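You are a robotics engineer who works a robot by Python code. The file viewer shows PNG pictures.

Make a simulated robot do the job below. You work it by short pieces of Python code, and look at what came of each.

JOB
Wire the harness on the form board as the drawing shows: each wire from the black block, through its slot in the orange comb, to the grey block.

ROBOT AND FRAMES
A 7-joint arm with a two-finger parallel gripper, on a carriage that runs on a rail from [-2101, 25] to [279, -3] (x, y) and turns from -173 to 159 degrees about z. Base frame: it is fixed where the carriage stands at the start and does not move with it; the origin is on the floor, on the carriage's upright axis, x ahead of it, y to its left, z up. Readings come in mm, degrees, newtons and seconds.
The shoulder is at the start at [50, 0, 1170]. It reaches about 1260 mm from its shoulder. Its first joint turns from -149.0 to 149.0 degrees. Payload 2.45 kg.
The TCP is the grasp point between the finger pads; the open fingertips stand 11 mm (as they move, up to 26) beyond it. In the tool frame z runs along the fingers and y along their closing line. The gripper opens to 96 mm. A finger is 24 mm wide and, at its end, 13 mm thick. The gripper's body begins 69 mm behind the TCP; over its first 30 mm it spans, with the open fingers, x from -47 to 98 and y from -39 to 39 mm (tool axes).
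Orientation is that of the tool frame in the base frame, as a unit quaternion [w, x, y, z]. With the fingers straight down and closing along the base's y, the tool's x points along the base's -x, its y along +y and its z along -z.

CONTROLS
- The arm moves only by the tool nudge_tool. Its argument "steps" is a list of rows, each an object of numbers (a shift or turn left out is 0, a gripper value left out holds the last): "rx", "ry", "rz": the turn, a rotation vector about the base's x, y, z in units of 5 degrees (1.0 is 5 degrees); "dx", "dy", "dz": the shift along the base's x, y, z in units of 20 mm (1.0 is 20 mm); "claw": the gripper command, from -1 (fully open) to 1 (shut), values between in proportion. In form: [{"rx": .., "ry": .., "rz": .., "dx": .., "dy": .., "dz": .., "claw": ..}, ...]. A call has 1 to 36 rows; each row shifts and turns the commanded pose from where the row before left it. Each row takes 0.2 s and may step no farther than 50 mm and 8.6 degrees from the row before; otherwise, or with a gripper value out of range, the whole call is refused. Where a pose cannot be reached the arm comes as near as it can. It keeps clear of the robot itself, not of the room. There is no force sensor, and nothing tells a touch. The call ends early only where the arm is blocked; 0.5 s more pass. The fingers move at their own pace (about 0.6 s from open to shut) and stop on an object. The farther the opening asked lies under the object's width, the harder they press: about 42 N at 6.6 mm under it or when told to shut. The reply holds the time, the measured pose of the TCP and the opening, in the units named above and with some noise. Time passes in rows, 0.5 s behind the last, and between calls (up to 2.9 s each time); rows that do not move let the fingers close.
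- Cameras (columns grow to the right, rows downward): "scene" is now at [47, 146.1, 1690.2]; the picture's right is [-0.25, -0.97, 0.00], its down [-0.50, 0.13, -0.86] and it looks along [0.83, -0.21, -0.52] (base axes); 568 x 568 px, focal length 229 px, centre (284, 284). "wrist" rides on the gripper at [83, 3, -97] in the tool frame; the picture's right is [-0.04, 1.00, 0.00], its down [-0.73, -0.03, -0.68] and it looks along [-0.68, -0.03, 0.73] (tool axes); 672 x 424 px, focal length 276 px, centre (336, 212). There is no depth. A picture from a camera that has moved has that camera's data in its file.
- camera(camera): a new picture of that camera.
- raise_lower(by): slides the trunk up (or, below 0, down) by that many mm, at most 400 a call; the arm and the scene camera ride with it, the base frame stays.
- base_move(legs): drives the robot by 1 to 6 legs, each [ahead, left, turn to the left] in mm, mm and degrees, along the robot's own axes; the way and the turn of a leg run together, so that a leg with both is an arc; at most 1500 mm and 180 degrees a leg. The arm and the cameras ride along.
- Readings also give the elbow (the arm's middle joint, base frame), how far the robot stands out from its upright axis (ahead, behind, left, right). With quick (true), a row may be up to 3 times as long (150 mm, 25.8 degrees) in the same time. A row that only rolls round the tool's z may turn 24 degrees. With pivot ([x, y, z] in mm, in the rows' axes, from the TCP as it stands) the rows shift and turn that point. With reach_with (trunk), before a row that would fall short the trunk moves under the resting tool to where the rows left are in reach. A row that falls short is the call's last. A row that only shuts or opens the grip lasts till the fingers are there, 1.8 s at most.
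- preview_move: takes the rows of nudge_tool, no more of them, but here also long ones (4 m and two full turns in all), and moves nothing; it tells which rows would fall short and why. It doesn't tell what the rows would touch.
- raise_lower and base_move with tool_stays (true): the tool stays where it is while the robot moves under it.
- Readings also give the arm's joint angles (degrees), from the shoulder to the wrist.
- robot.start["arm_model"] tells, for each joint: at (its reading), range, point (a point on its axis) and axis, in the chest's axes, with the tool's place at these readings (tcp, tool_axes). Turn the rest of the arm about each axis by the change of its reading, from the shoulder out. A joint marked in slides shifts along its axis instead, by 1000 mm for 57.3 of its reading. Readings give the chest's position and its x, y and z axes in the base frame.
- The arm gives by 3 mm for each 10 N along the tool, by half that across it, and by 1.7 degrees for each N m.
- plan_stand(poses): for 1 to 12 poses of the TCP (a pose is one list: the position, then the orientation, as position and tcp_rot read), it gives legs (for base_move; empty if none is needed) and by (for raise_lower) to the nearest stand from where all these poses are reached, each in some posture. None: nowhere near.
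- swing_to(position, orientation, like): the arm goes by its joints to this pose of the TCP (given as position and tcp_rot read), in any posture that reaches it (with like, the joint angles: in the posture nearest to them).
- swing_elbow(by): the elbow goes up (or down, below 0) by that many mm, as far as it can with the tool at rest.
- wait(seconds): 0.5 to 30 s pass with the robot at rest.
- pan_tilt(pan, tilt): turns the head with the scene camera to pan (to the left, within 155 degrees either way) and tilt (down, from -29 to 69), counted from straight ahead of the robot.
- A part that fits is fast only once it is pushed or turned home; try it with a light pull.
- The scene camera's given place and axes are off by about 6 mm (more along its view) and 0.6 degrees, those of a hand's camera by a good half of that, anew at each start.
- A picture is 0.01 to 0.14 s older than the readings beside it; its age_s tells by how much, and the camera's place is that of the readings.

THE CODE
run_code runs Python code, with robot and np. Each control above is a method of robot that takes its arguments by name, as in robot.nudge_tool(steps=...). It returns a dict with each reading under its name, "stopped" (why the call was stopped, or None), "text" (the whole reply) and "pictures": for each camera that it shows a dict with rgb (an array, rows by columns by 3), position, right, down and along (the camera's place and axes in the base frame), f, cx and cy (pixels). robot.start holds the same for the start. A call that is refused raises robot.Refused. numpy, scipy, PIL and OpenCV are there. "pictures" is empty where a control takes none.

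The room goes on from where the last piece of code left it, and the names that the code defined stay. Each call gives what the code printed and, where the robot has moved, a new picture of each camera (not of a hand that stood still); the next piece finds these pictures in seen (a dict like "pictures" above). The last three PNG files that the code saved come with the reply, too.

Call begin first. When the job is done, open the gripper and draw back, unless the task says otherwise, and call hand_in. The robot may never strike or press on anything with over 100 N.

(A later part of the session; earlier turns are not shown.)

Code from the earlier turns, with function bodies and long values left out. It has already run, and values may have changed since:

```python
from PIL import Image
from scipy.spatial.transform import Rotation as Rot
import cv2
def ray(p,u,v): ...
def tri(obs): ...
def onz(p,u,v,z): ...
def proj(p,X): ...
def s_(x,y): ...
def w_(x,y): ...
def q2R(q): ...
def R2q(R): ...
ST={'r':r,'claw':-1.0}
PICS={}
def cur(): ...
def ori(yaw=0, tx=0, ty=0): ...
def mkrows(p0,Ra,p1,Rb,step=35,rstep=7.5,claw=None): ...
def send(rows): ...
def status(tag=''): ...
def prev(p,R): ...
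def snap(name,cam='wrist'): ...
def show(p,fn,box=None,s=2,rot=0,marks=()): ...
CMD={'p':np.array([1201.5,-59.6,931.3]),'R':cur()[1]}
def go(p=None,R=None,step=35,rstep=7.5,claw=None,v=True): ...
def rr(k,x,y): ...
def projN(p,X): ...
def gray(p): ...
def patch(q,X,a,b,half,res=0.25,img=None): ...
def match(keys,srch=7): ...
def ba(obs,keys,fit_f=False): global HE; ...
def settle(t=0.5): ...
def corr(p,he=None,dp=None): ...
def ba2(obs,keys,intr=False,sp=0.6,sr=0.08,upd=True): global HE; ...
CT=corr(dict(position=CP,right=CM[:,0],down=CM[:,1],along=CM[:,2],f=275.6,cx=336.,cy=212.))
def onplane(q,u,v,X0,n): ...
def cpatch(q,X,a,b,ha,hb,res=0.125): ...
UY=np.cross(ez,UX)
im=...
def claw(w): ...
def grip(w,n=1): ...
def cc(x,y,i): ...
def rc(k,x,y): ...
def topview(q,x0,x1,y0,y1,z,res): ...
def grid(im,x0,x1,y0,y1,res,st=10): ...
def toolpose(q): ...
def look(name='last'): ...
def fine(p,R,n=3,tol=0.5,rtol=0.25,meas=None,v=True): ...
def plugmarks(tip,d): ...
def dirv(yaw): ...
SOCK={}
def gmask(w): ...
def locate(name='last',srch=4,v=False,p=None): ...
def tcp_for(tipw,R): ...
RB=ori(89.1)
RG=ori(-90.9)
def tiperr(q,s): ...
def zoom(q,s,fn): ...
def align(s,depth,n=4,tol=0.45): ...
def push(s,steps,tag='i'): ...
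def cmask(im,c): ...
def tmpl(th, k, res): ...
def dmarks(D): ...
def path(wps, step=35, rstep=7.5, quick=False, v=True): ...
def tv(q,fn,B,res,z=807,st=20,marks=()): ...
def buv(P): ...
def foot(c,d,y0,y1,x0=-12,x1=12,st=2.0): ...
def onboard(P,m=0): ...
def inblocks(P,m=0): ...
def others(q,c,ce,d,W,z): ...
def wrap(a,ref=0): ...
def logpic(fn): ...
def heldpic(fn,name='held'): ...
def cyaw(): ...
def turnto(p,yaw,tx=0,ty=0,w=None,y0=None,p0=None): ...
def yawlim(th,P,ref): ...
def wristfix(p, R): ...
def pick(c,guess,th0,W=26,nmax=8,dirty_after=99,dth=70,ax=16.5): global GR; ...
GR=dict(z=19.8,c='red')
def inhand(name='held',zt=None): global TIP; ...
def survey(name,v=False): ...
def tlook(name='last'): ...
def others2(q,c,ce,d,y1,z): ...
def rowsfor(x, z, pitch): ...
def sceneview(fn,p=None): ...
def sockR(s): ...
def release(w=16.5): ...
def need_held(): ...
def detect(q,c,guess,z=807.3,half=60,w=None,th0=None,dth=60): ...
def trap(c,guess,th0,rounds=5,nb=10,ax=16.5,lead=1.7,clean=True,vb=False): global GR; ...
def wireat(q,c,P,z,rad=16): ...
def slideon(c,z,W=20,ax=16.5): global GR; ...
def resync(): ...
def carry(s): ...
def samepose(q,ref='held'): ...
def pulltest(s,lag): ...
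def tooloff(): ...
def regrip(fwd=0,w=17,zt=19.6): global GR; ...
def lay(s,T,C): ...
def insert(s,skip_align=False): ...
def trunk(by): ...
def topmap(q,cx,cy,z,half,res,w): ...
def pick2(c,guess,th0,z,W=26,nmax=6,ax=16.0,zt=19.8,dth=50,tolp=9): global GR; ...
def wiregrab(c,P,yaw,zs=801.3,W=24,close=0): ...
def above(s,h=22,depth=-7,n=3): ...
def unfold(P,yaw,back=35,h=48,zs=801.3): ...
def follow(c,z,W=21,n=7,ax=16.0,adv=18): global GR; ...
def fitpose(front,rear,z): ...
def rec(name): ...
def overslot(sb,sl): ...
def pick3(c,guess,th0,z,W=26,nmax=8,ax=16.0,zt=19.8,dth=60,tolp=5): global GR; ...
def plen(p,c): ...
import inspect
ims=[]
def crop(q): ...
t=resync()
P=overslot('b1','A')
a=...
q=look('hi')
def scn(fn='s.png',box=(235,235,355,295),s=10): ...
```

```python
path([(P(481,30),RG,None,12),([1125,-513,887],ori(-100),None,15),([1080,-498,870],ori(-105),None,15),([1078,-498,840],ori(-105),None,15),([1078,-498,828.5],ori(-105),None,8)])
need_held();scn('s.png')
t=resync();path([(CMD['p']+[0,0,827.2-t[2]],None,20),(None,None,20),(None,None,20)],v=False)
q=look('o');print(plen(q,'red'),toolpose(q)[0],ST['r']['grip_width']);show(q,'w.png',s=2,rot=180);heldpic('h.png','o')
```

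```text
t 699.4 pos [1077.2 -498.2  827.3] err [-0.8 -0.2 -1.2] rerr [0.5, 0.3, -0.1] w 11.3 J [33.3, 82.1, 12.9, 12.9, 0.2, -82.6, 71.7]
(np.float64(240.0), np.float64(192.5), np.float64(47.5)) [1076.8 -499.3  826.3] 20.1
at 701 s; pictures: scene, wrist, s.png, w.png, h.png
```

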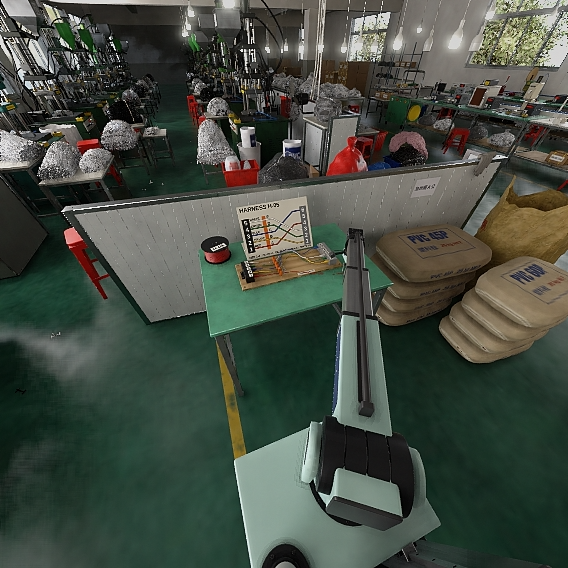

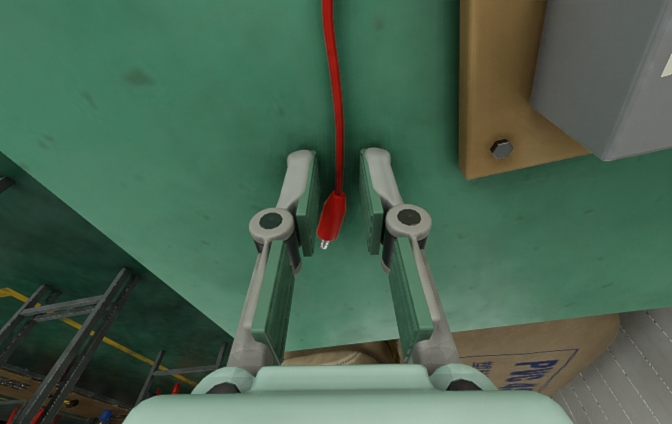

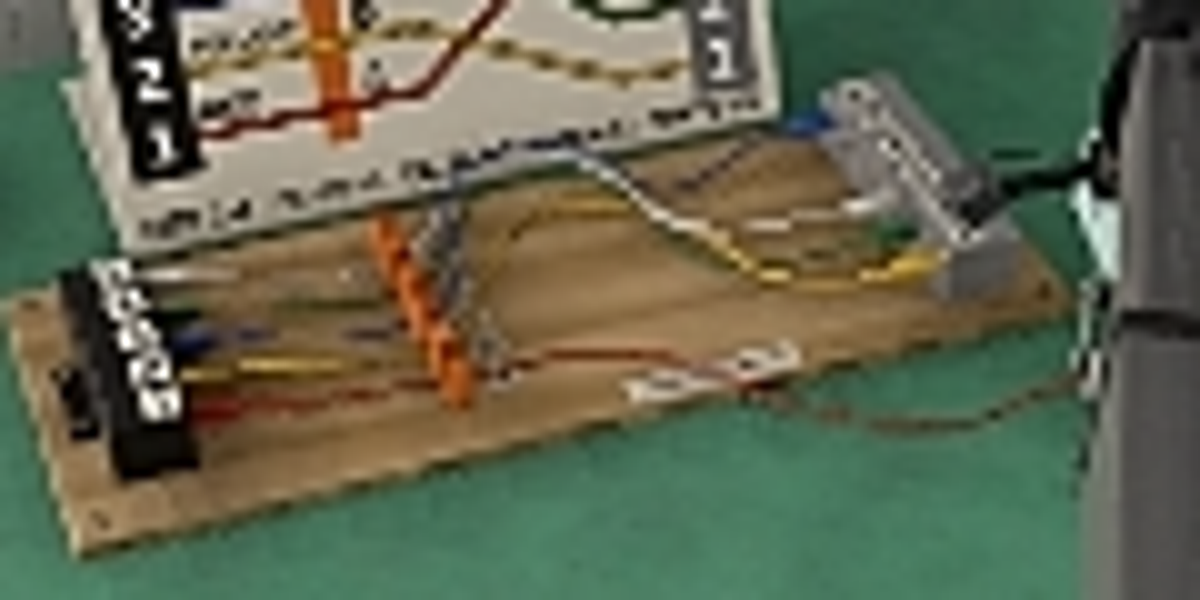

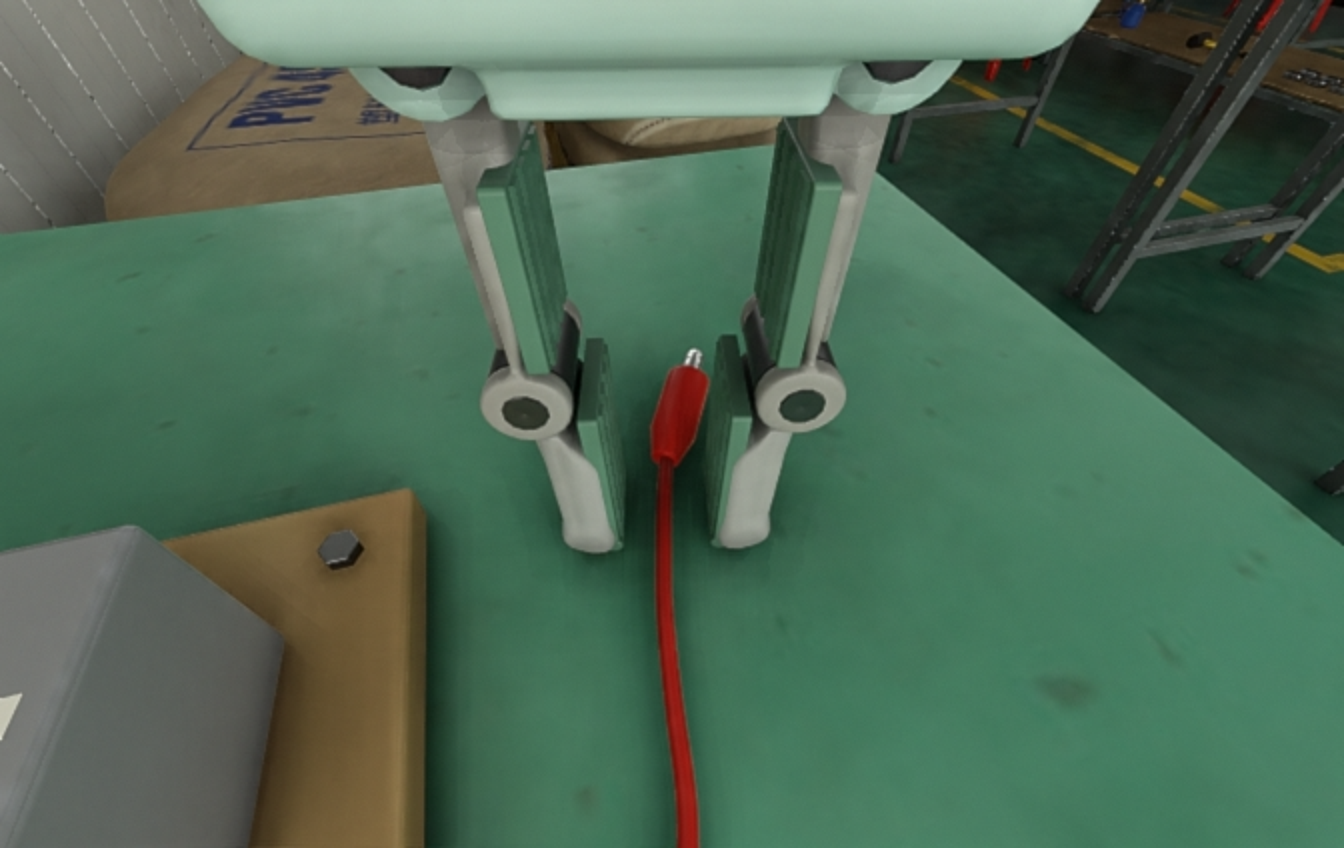

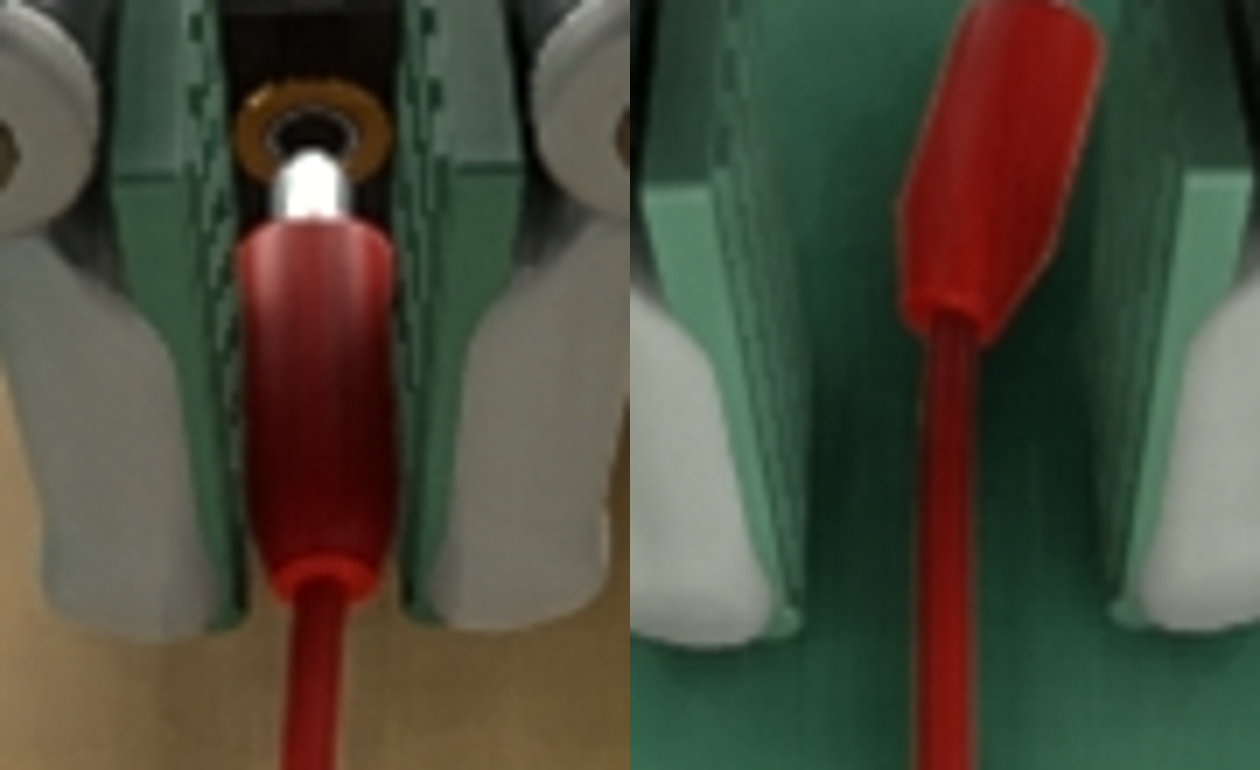

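```python
path([(CMD['p']+[0,0,16],None,26,16)],v=False)
ok=pick3('red',(1068,-523),-122,807.3,W=24,tolp=3);print(ok)
q=PICS['held'];print(plen(q,'red'),GR);heldpic('h.png');show(q,'w.png',s=2,rot=180)
```

```text
0 s 0.85 c [1079.  -531.5] th -106 e [  1.9 -29.3] edge False 
1 s 0.94 c [1076.5 -528.7] th -112 e [-2.2  4.3] edge False 
2 s 0.94 c [1075.8 -529.1] th -112 e [-0.2  0.5] edge False GO
gripped w 11.2 z 19.34
True
(np.float64(211.75), np.float64(153.5), np.float64(58.25)) {'z': np.float64(19.338915340883545), 'c': 'red', 'zp': 807.3}
at 708 s; pictures: scene, wrist, h.png, w.png
```

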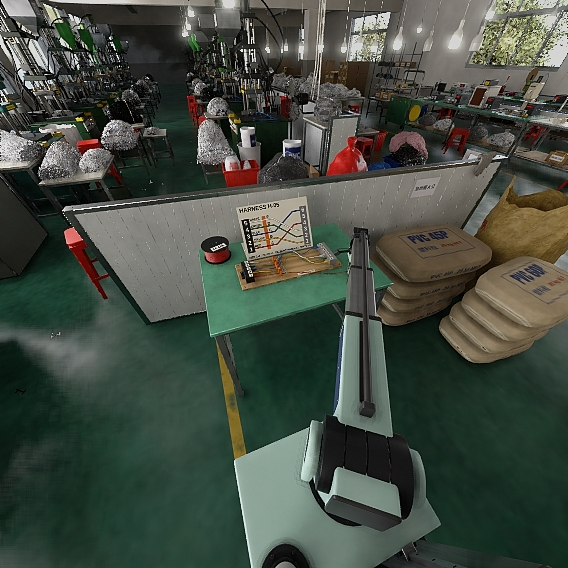

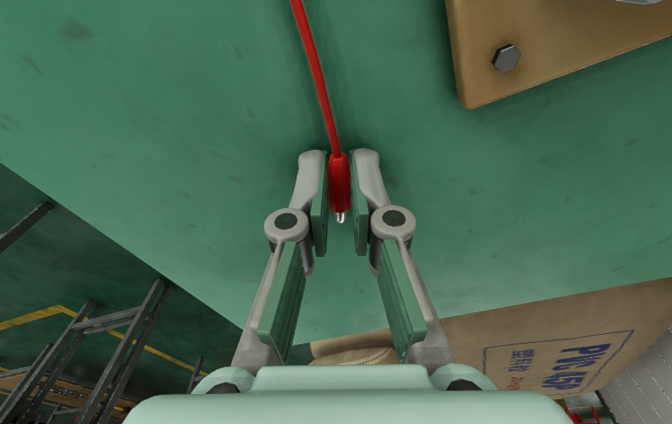

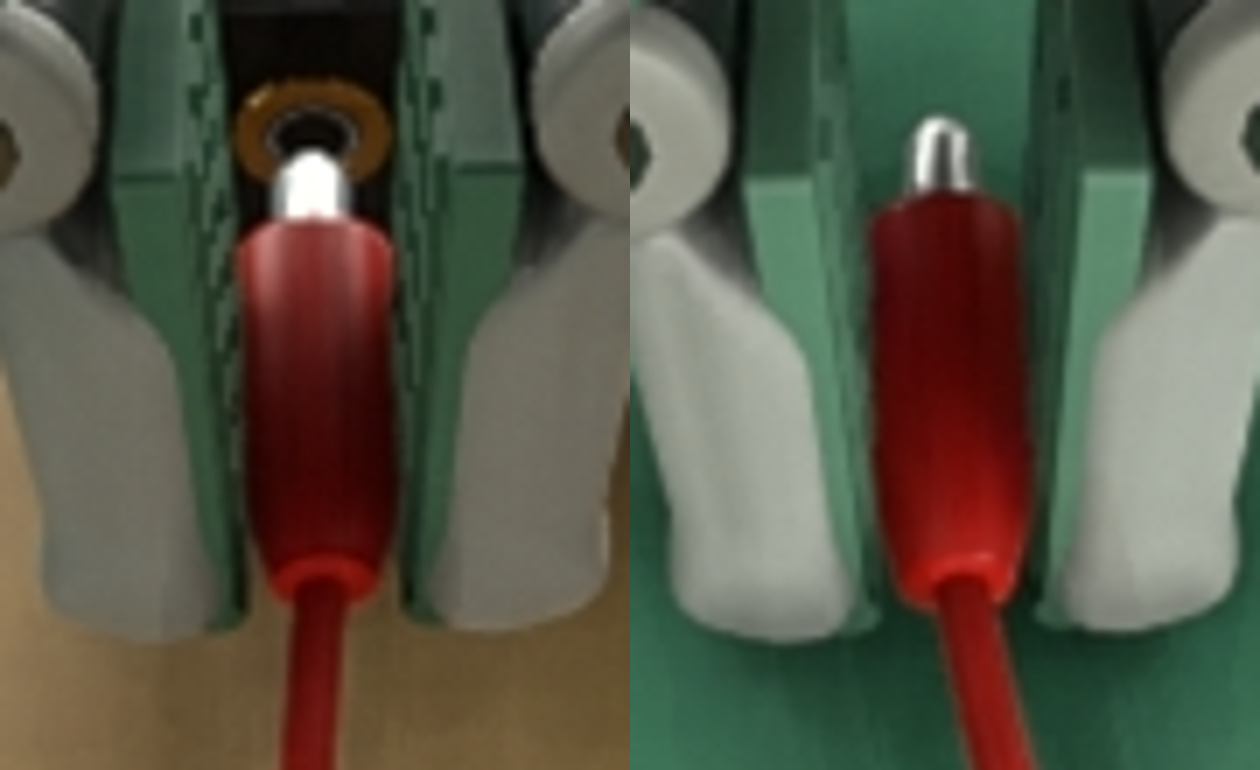

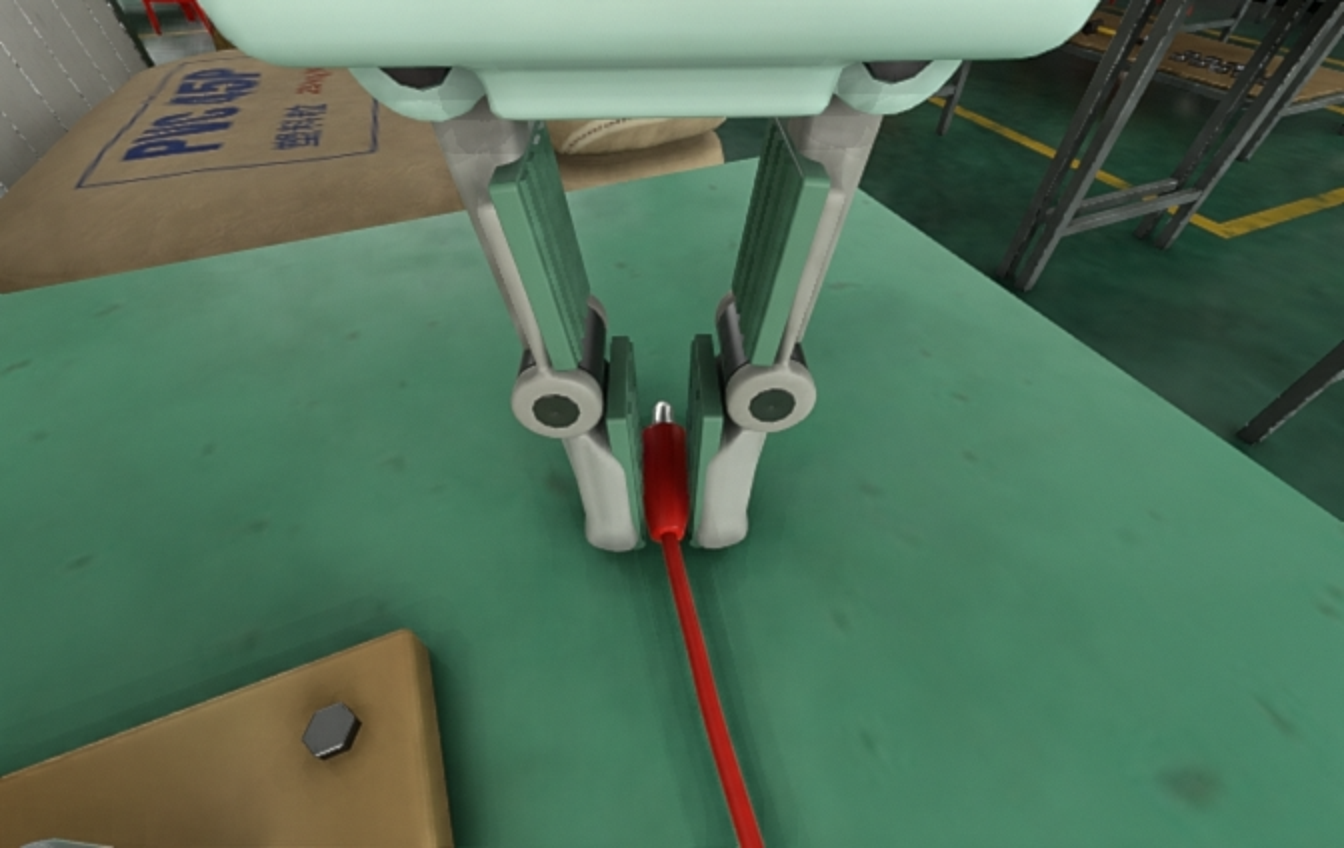

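```python
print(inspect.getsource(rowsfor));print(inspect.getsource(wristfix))
path([(CMD['p']+[0,4,15],None,None,8)],v=False);q=look('held')
def prof(q):
    a=q['rgb'][145:230,336:343].astype(float);return a.mean(1)
import matplotlib
a=[np.array(Image.fromarray(k['rgb']).crop((320,145,360,230)).resize((480,1020),Image.BICUBIC).rotate(180)) for k in (PICS['r1'],q)]
im=np.hstack(a)
for r in range(145,230,5):
    y=int((230-r)*12);cv2.line(im,(440,y),(520,y),(255,255,0),1);cv2.putText(im,str(r),(450,y-2),0,0.5,(255,255,0),1)
Image.fromarray(im).save('h.png')
for f,r in [(193,555),(193,552),(193,560),(217,555)]: fitpose(f,r,19.5)
```

```text
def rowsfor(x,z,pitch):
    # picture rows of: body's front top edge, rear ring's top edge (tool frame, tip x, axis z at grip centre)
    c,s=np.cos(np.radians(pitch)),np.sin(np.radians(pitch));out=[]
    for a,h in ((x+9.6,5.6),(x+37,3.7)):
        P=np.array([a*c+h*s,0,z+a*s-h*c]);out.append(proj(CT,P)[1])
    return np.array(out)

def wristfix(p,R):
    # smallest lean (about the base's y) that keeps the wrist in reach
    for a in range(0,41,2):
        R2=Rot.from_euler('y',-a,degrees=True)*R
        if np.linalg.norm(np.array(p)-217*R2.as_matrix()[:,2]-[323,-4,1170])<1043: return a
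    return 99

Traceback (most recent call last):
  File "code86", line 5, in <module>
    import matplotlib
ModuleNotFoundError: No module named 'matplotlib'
at 709 s; pictures: scene, wrist
```

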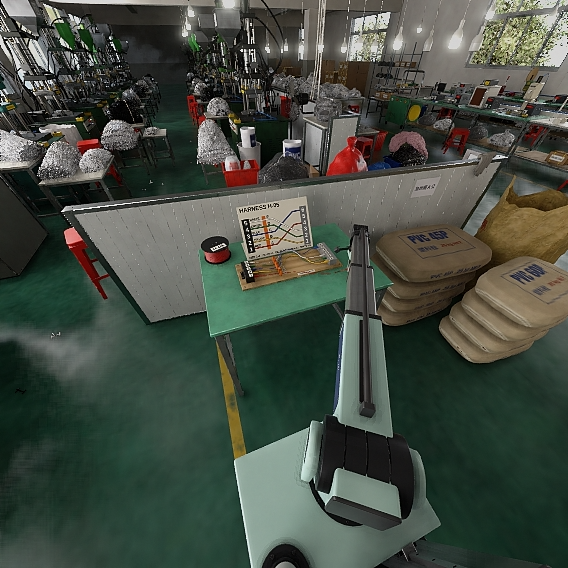

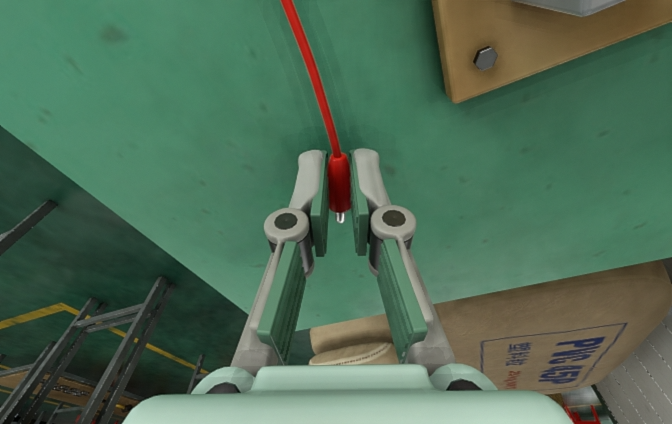

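```python
q=PICS['held']
a=[np.array(Image.fromarray(k['rgb']).crop((320,145,360,230)).resize((480,1020),Image.BICUBIC).rotate(180)) for k in (PICS['r1'],q)]
im=np.hstack(a)
for r in range(145,230,5):
    y=int((230-r)*12);cv2.line(im,(440,y),(520,y),(255,255,0),1);cv2.putText(im,str(r),(450,y-2),0,0.5,(255,255,0),1)
Image.fromarray(im).save('h.png')
for f,r in [(193,555),(193,552),(193,560),(217,555)]: fitpose(f,r,19.5)
print(sockR('g4').as_matrix().round(3))
```

```text
tip x -26.2 pitch 6.6 tip z 15.9
tip x -26.3 pitch 5.8 tip z 16.3
tip x -26.0 pitch 7.8 tip z 15.3
tip x -25.3 pitch -0.2 tip z 19.6
[[ 0.  1.  0.]
 [ 1. -0.  0.]
 [ 0.  0. -1.]]
at 709 s; pictures: h.png
```

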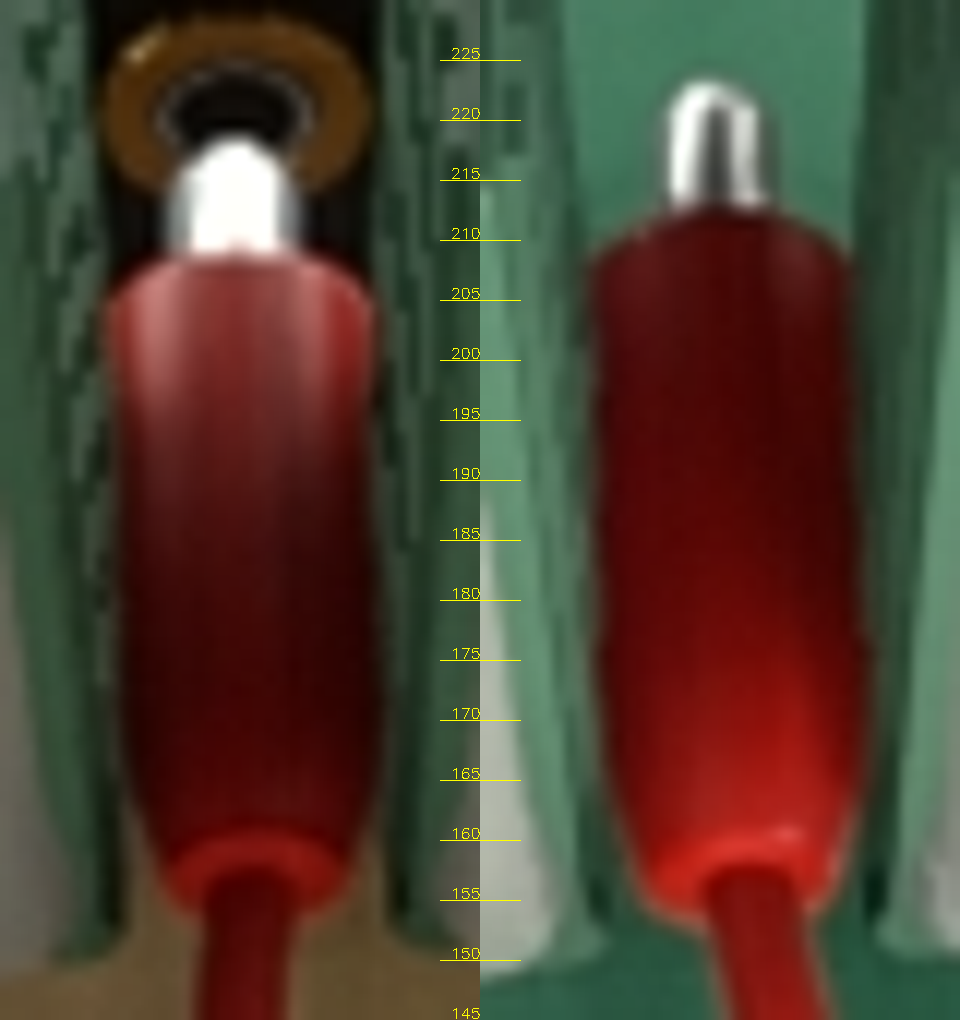

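```python
x,pt,zt=fitpose(192,555,GR['z']);TIP=np.array([x*np.cos(np.radians(pt)),-0.3,zt])
print(TIP,proj(CT,TIP),proj(CT,[-25.3,-0.3,19.6]))
R4=sockR('g4')*Rot.from_euler('y',pt,degrees=True);print(R4.apply([-np.cos(np.radians(pt)),0,-np.sin(np.radians(pt))]).round(3))
T=tcp_for(SOCK['g4']+UY*8,R4)+[1,0,23];print(T)
path([([1076,-505,873],ori(-114),None,15),([1062,-470,875],ori(-122),None,15),([1050,-415,873],ori(-135),None,15),([1105,-388,877],ori(-112),None,15)])
need_held();scn('s0.png')
path([([1180,-385,881],ori(-98),None,15),([T[0],-395,881],R4,None,15),(T,R4,None,12)])
need_held();q=look('pre');samepose(q);scn('s.png');show(q,'w.png',s=2,rot=180)
```

```text
tip x -26.1 pitch 6.7 tip z 15.7
[-25.9  -0.3  15.7] [340.6 221.2] [340.4 215.3]
[-0. -1. -0.]
[1254.1 -409.1  878.6]
t 712.4 pos [1103.9 -386.7  876.6] err [-1.1  1.3 -0.4] rerr [0.8, 0.0, -0.2] w 11.2 J [26.4, 85.0, 11.9, 11.9, 0.6, -85.5, 85.8]
t 715.4 pos [1252.7 -408.8  877.9] err [-1.4  0.3 -0.7] rerr [0.5, 0.3, -0.3] w 11.2 J [25.0, 85.7, 16.3, 16.3, 6.5, -89.0, 65.9]
  rear edge shift 0 ncc 0.88 0.88
at 715 s; pictures: scene, wrist, s0.png, s.png, w.png
```

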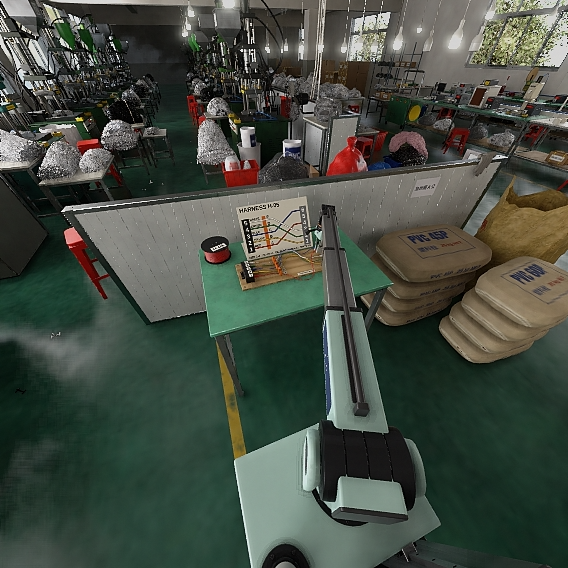

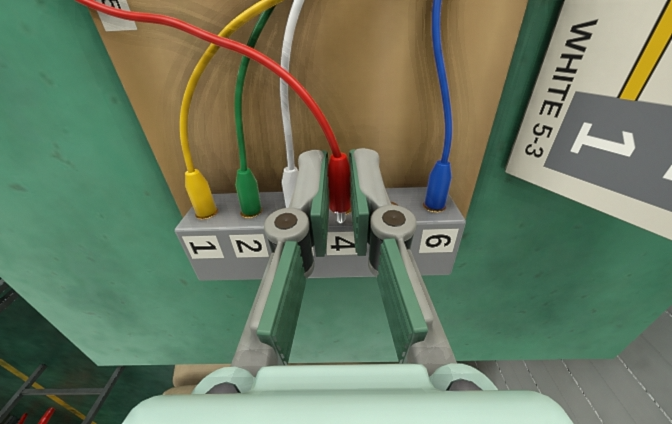

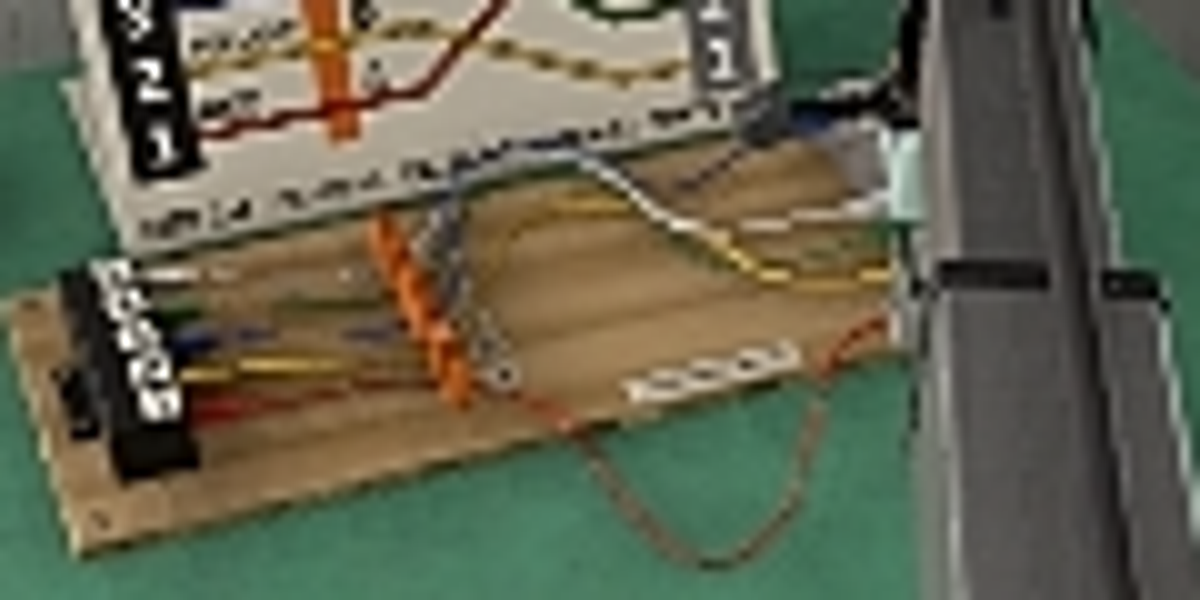

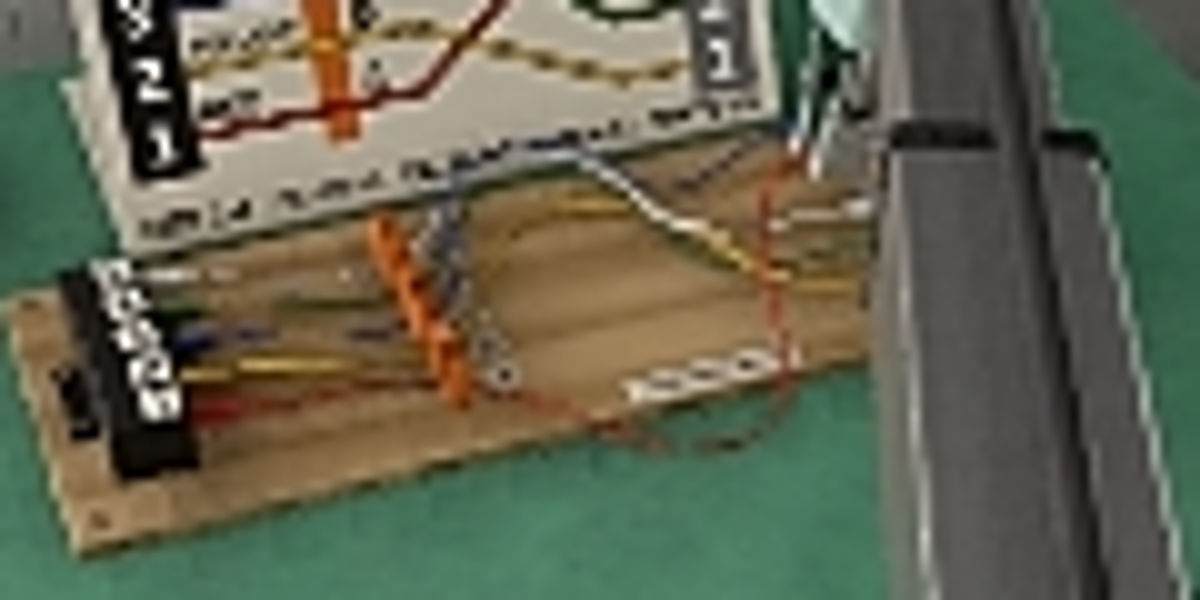

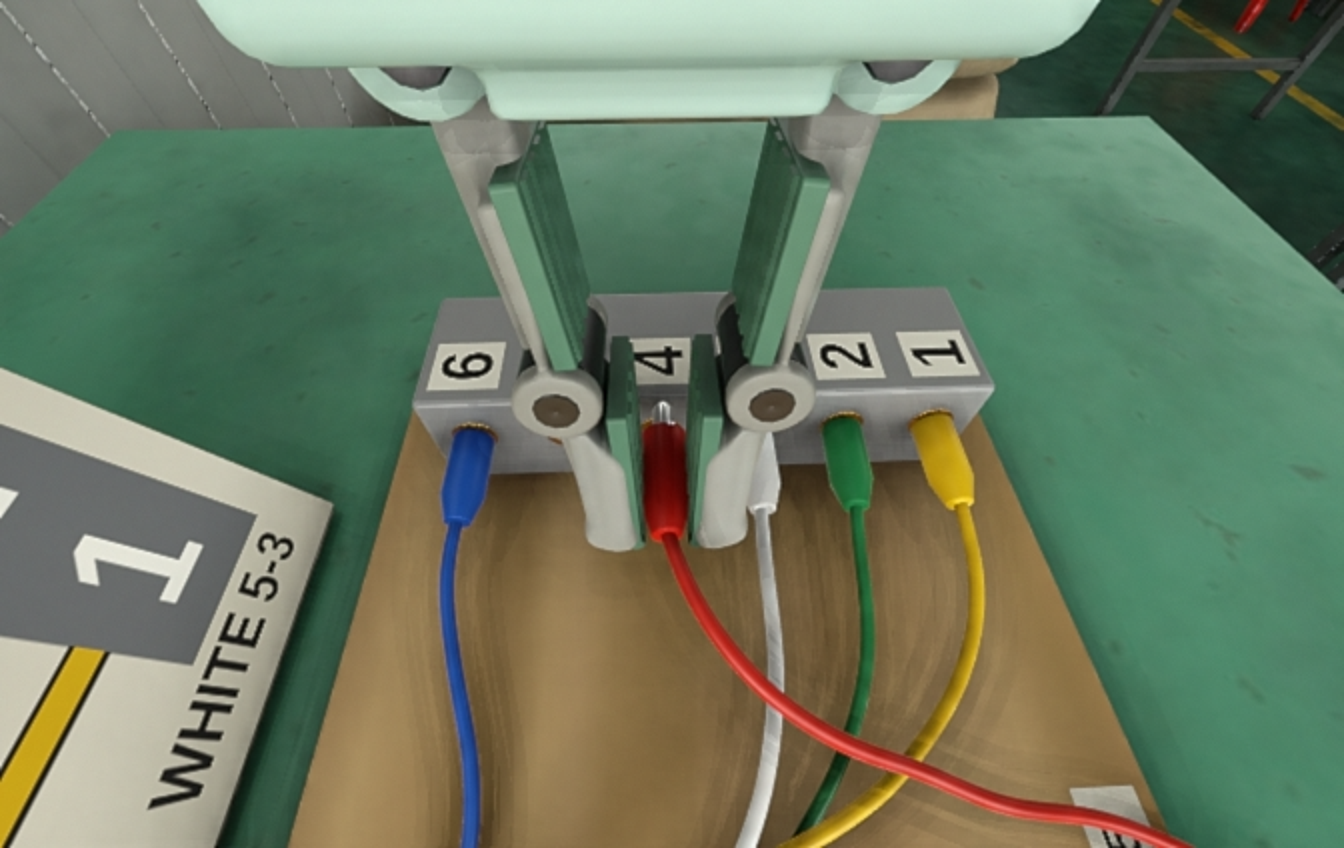

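```python
TIP=np.array([-25.9,-0.3,16.0])
above('g4');ok=insert('g4');print(ok,ST['r']['grip_width'])
```

```text
above [-0.48, -7.16, 21.85]
  tip [0.64, -5.17, -0.08]
  tip [-0.98, -4.19, -0.47]
  tip [-0.73, -4.37, -0.47]
  tip [0.73, -4.4, 0.77]
  tip [-0.56, -4.35, -0.46]
  first push [0.24, 3.98, -1.53] lag 1.9
  second push [0.23, 9.89, -1.91] lag 4.6
  third push [0.23, 10.34, -1.93] lag 5.8
depth unexpected
False 11.2
at 721 s; pictures: scene, wrist, ins.png
```

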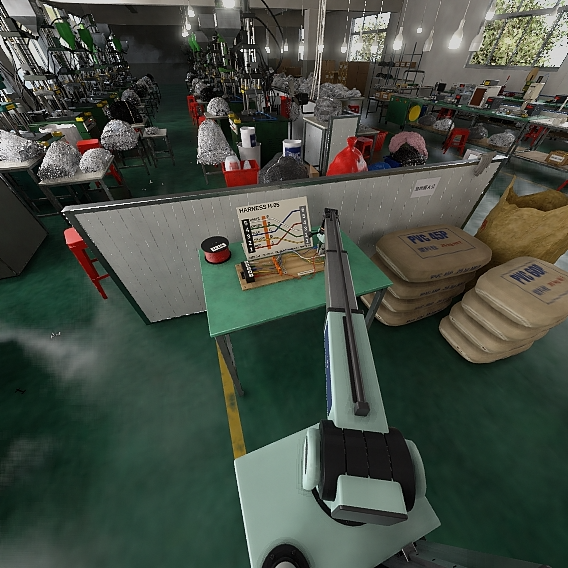

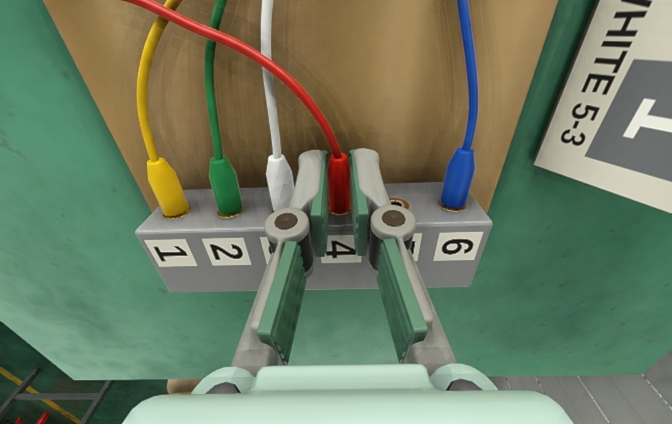

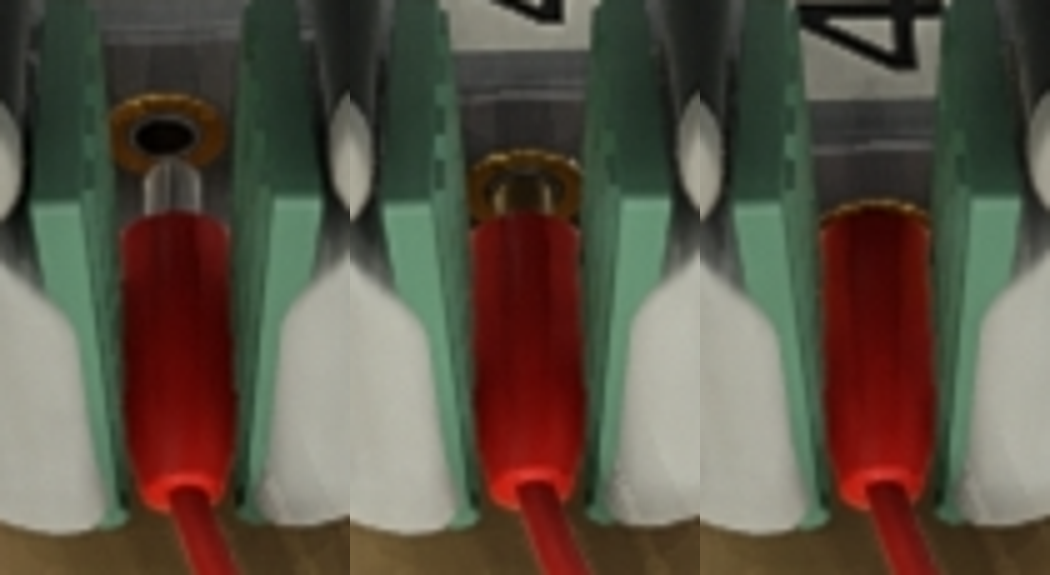

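```python
ok=pulltest('g4',5.8);print(ok)
q=look('pt');heldpic('h.png','pt')
if ok:
    release(16.5);show(PICS['rel'],'w0.png',box=(120,60,560,320),s=3,rot=180)
    q=survey('s5');show(q,'w.png',s=2,rot=180)
```

```text
pull [0.23, 10.34, -1.93] -> [0.17, 10.33, -1.85]
True
grip 16.4
at 725 s; pictures: scene, wrist, h.png, w0.png, w.png
```

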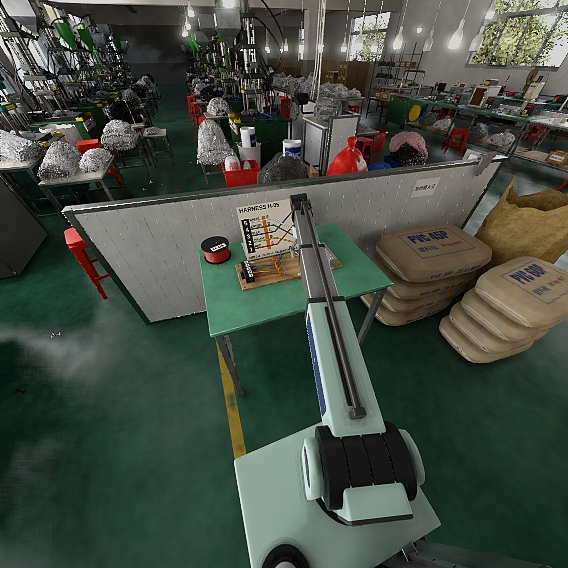

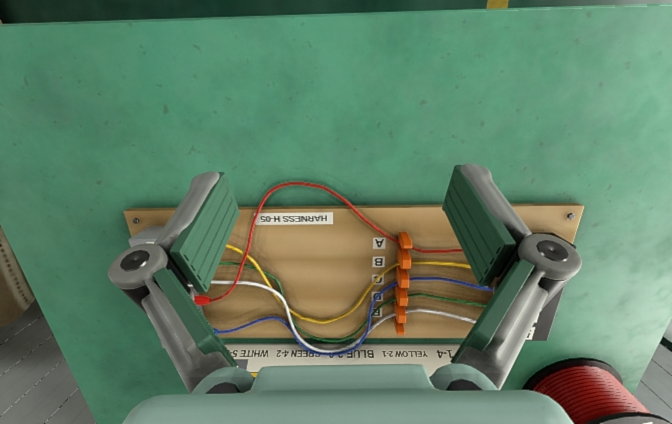

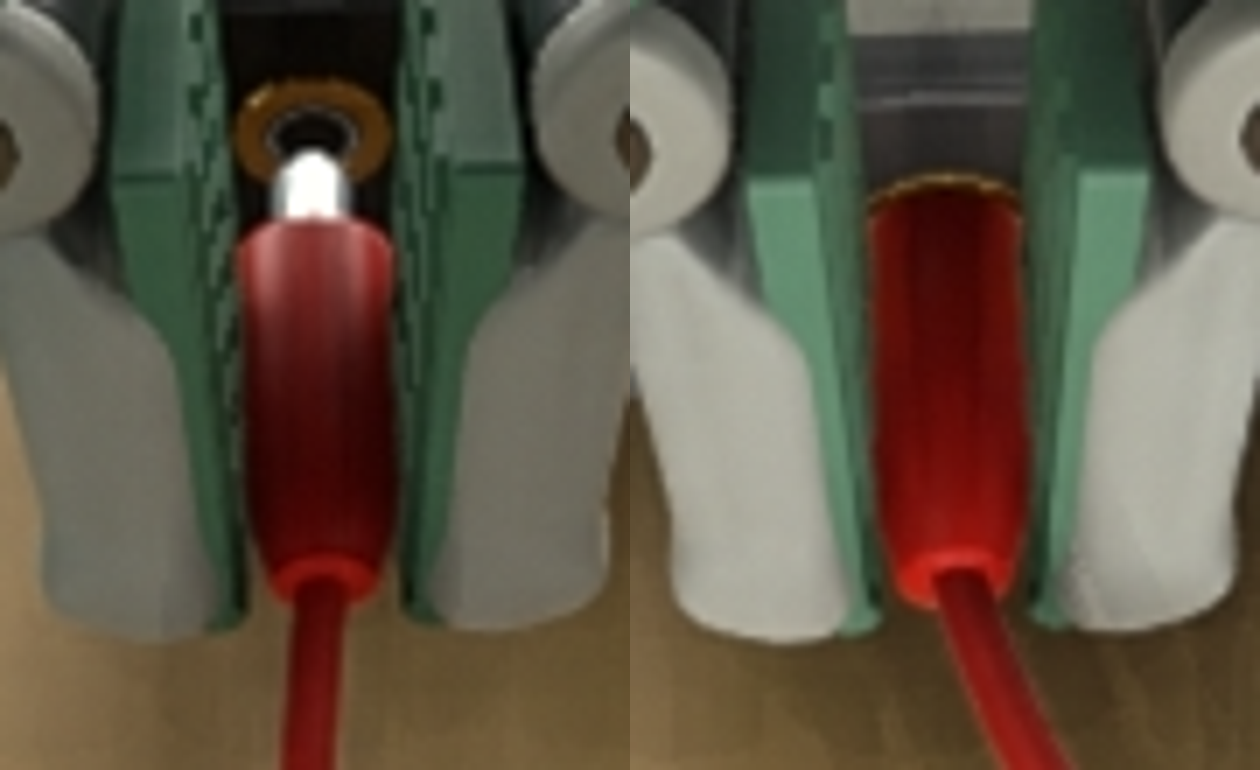

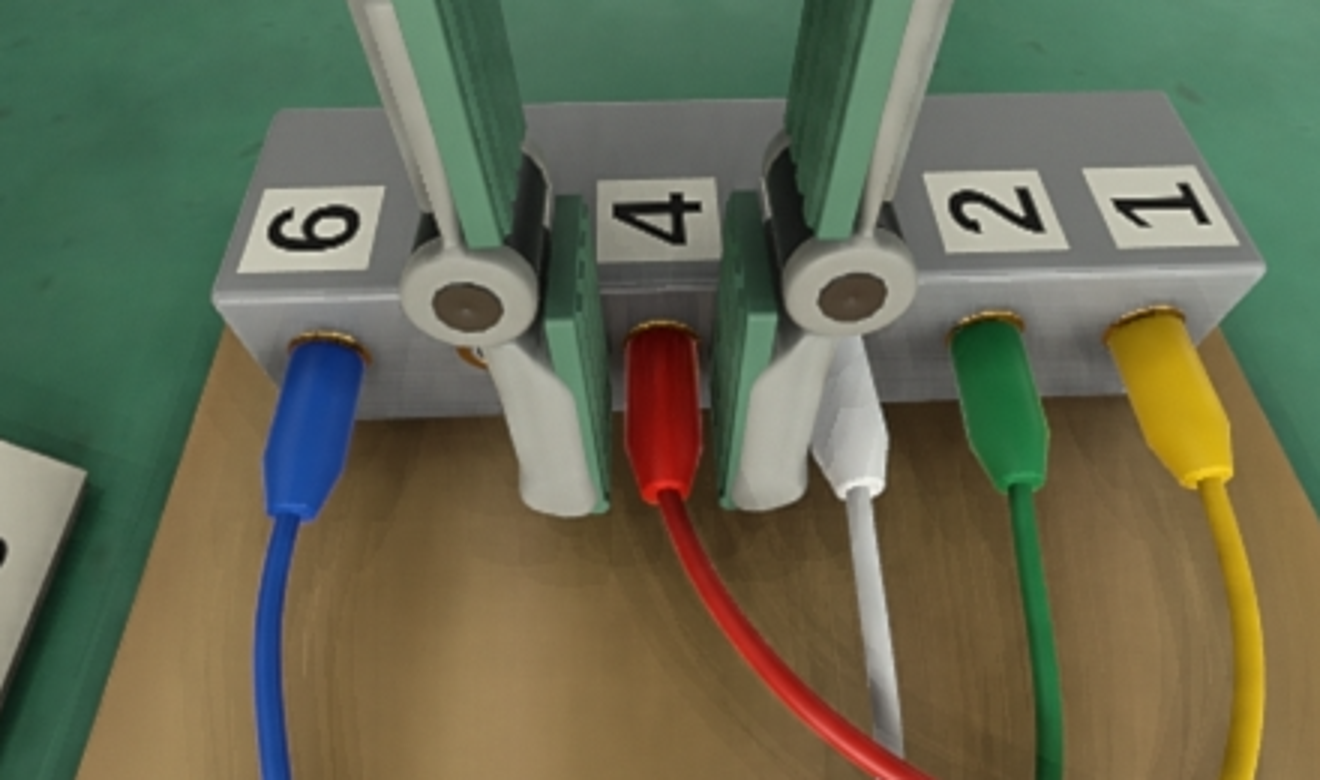

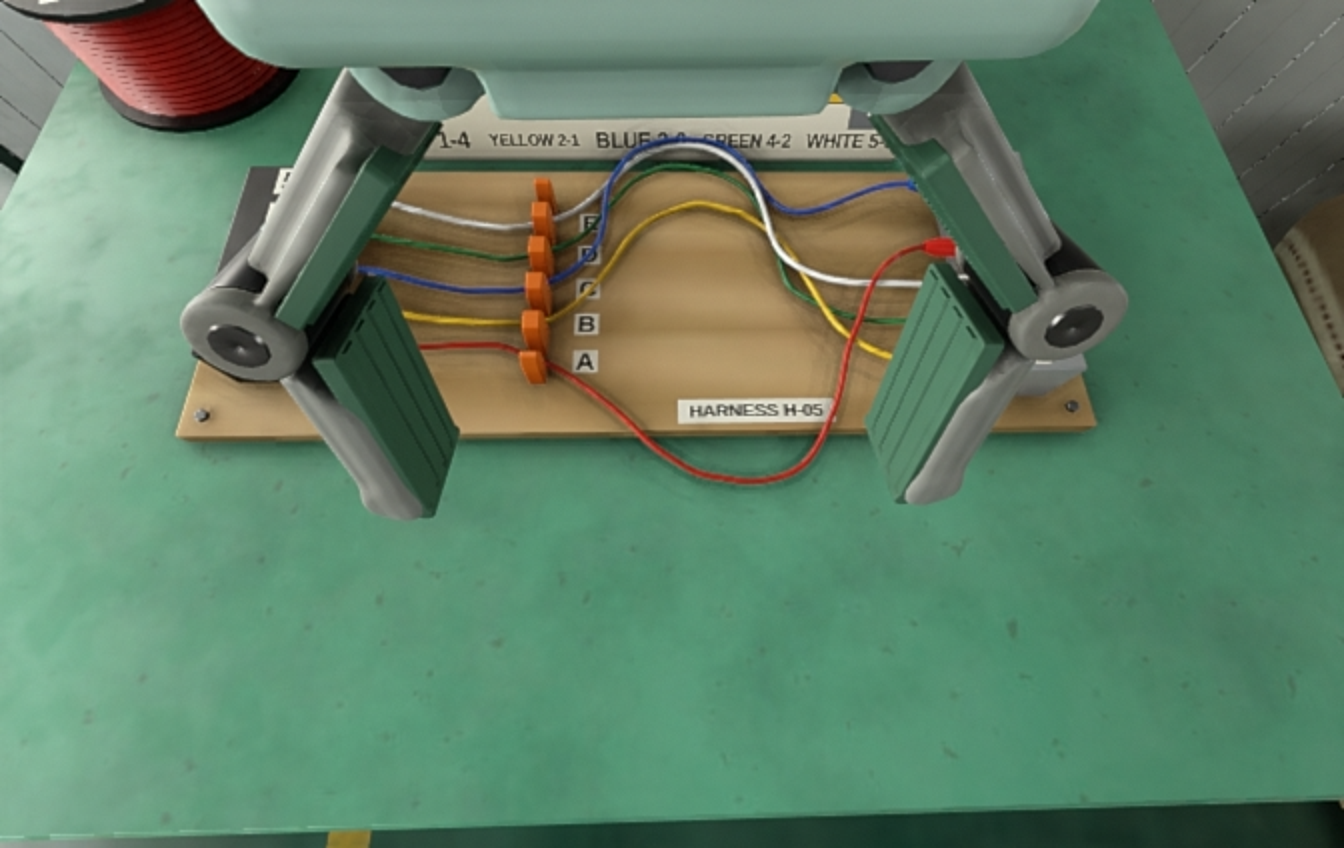

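```python
path([([1150,-210,980],ori(45),96),([1240,-185,905],RB,96)],step=40,rstep=8)
q=look('v1');show(q,'v1.png',box=(136,20,536,300),s=3.2,rot=180)
path([([1240,-70,905],RB,96)],step=30)
q=look('v2');show(q,'v2.png',box=(136,20,536,300),s=3.2,rot=180)
```

```text
t 728.2 pos [1238.1 -182.7  904.5] err [-1.9  2.3 -0.5] rerr [-0.7, -0.6, -0.1] w 95.6 J [11.0, 87.0, 13.5, 13.5, -0.5, -86.4, -100.0]
t 729.6 pos [1238.2  -70.5  903.4] err [-1.8 -0.5 -1.6] rerr [-0.8, -0.6, -0.1] w 95.6 J [4.0, 86.9, 13.1, 13.1, -0.6, -86.2, -92.9]
at 730 s; pictures: scene, wrist, v1.png, v2.png
```

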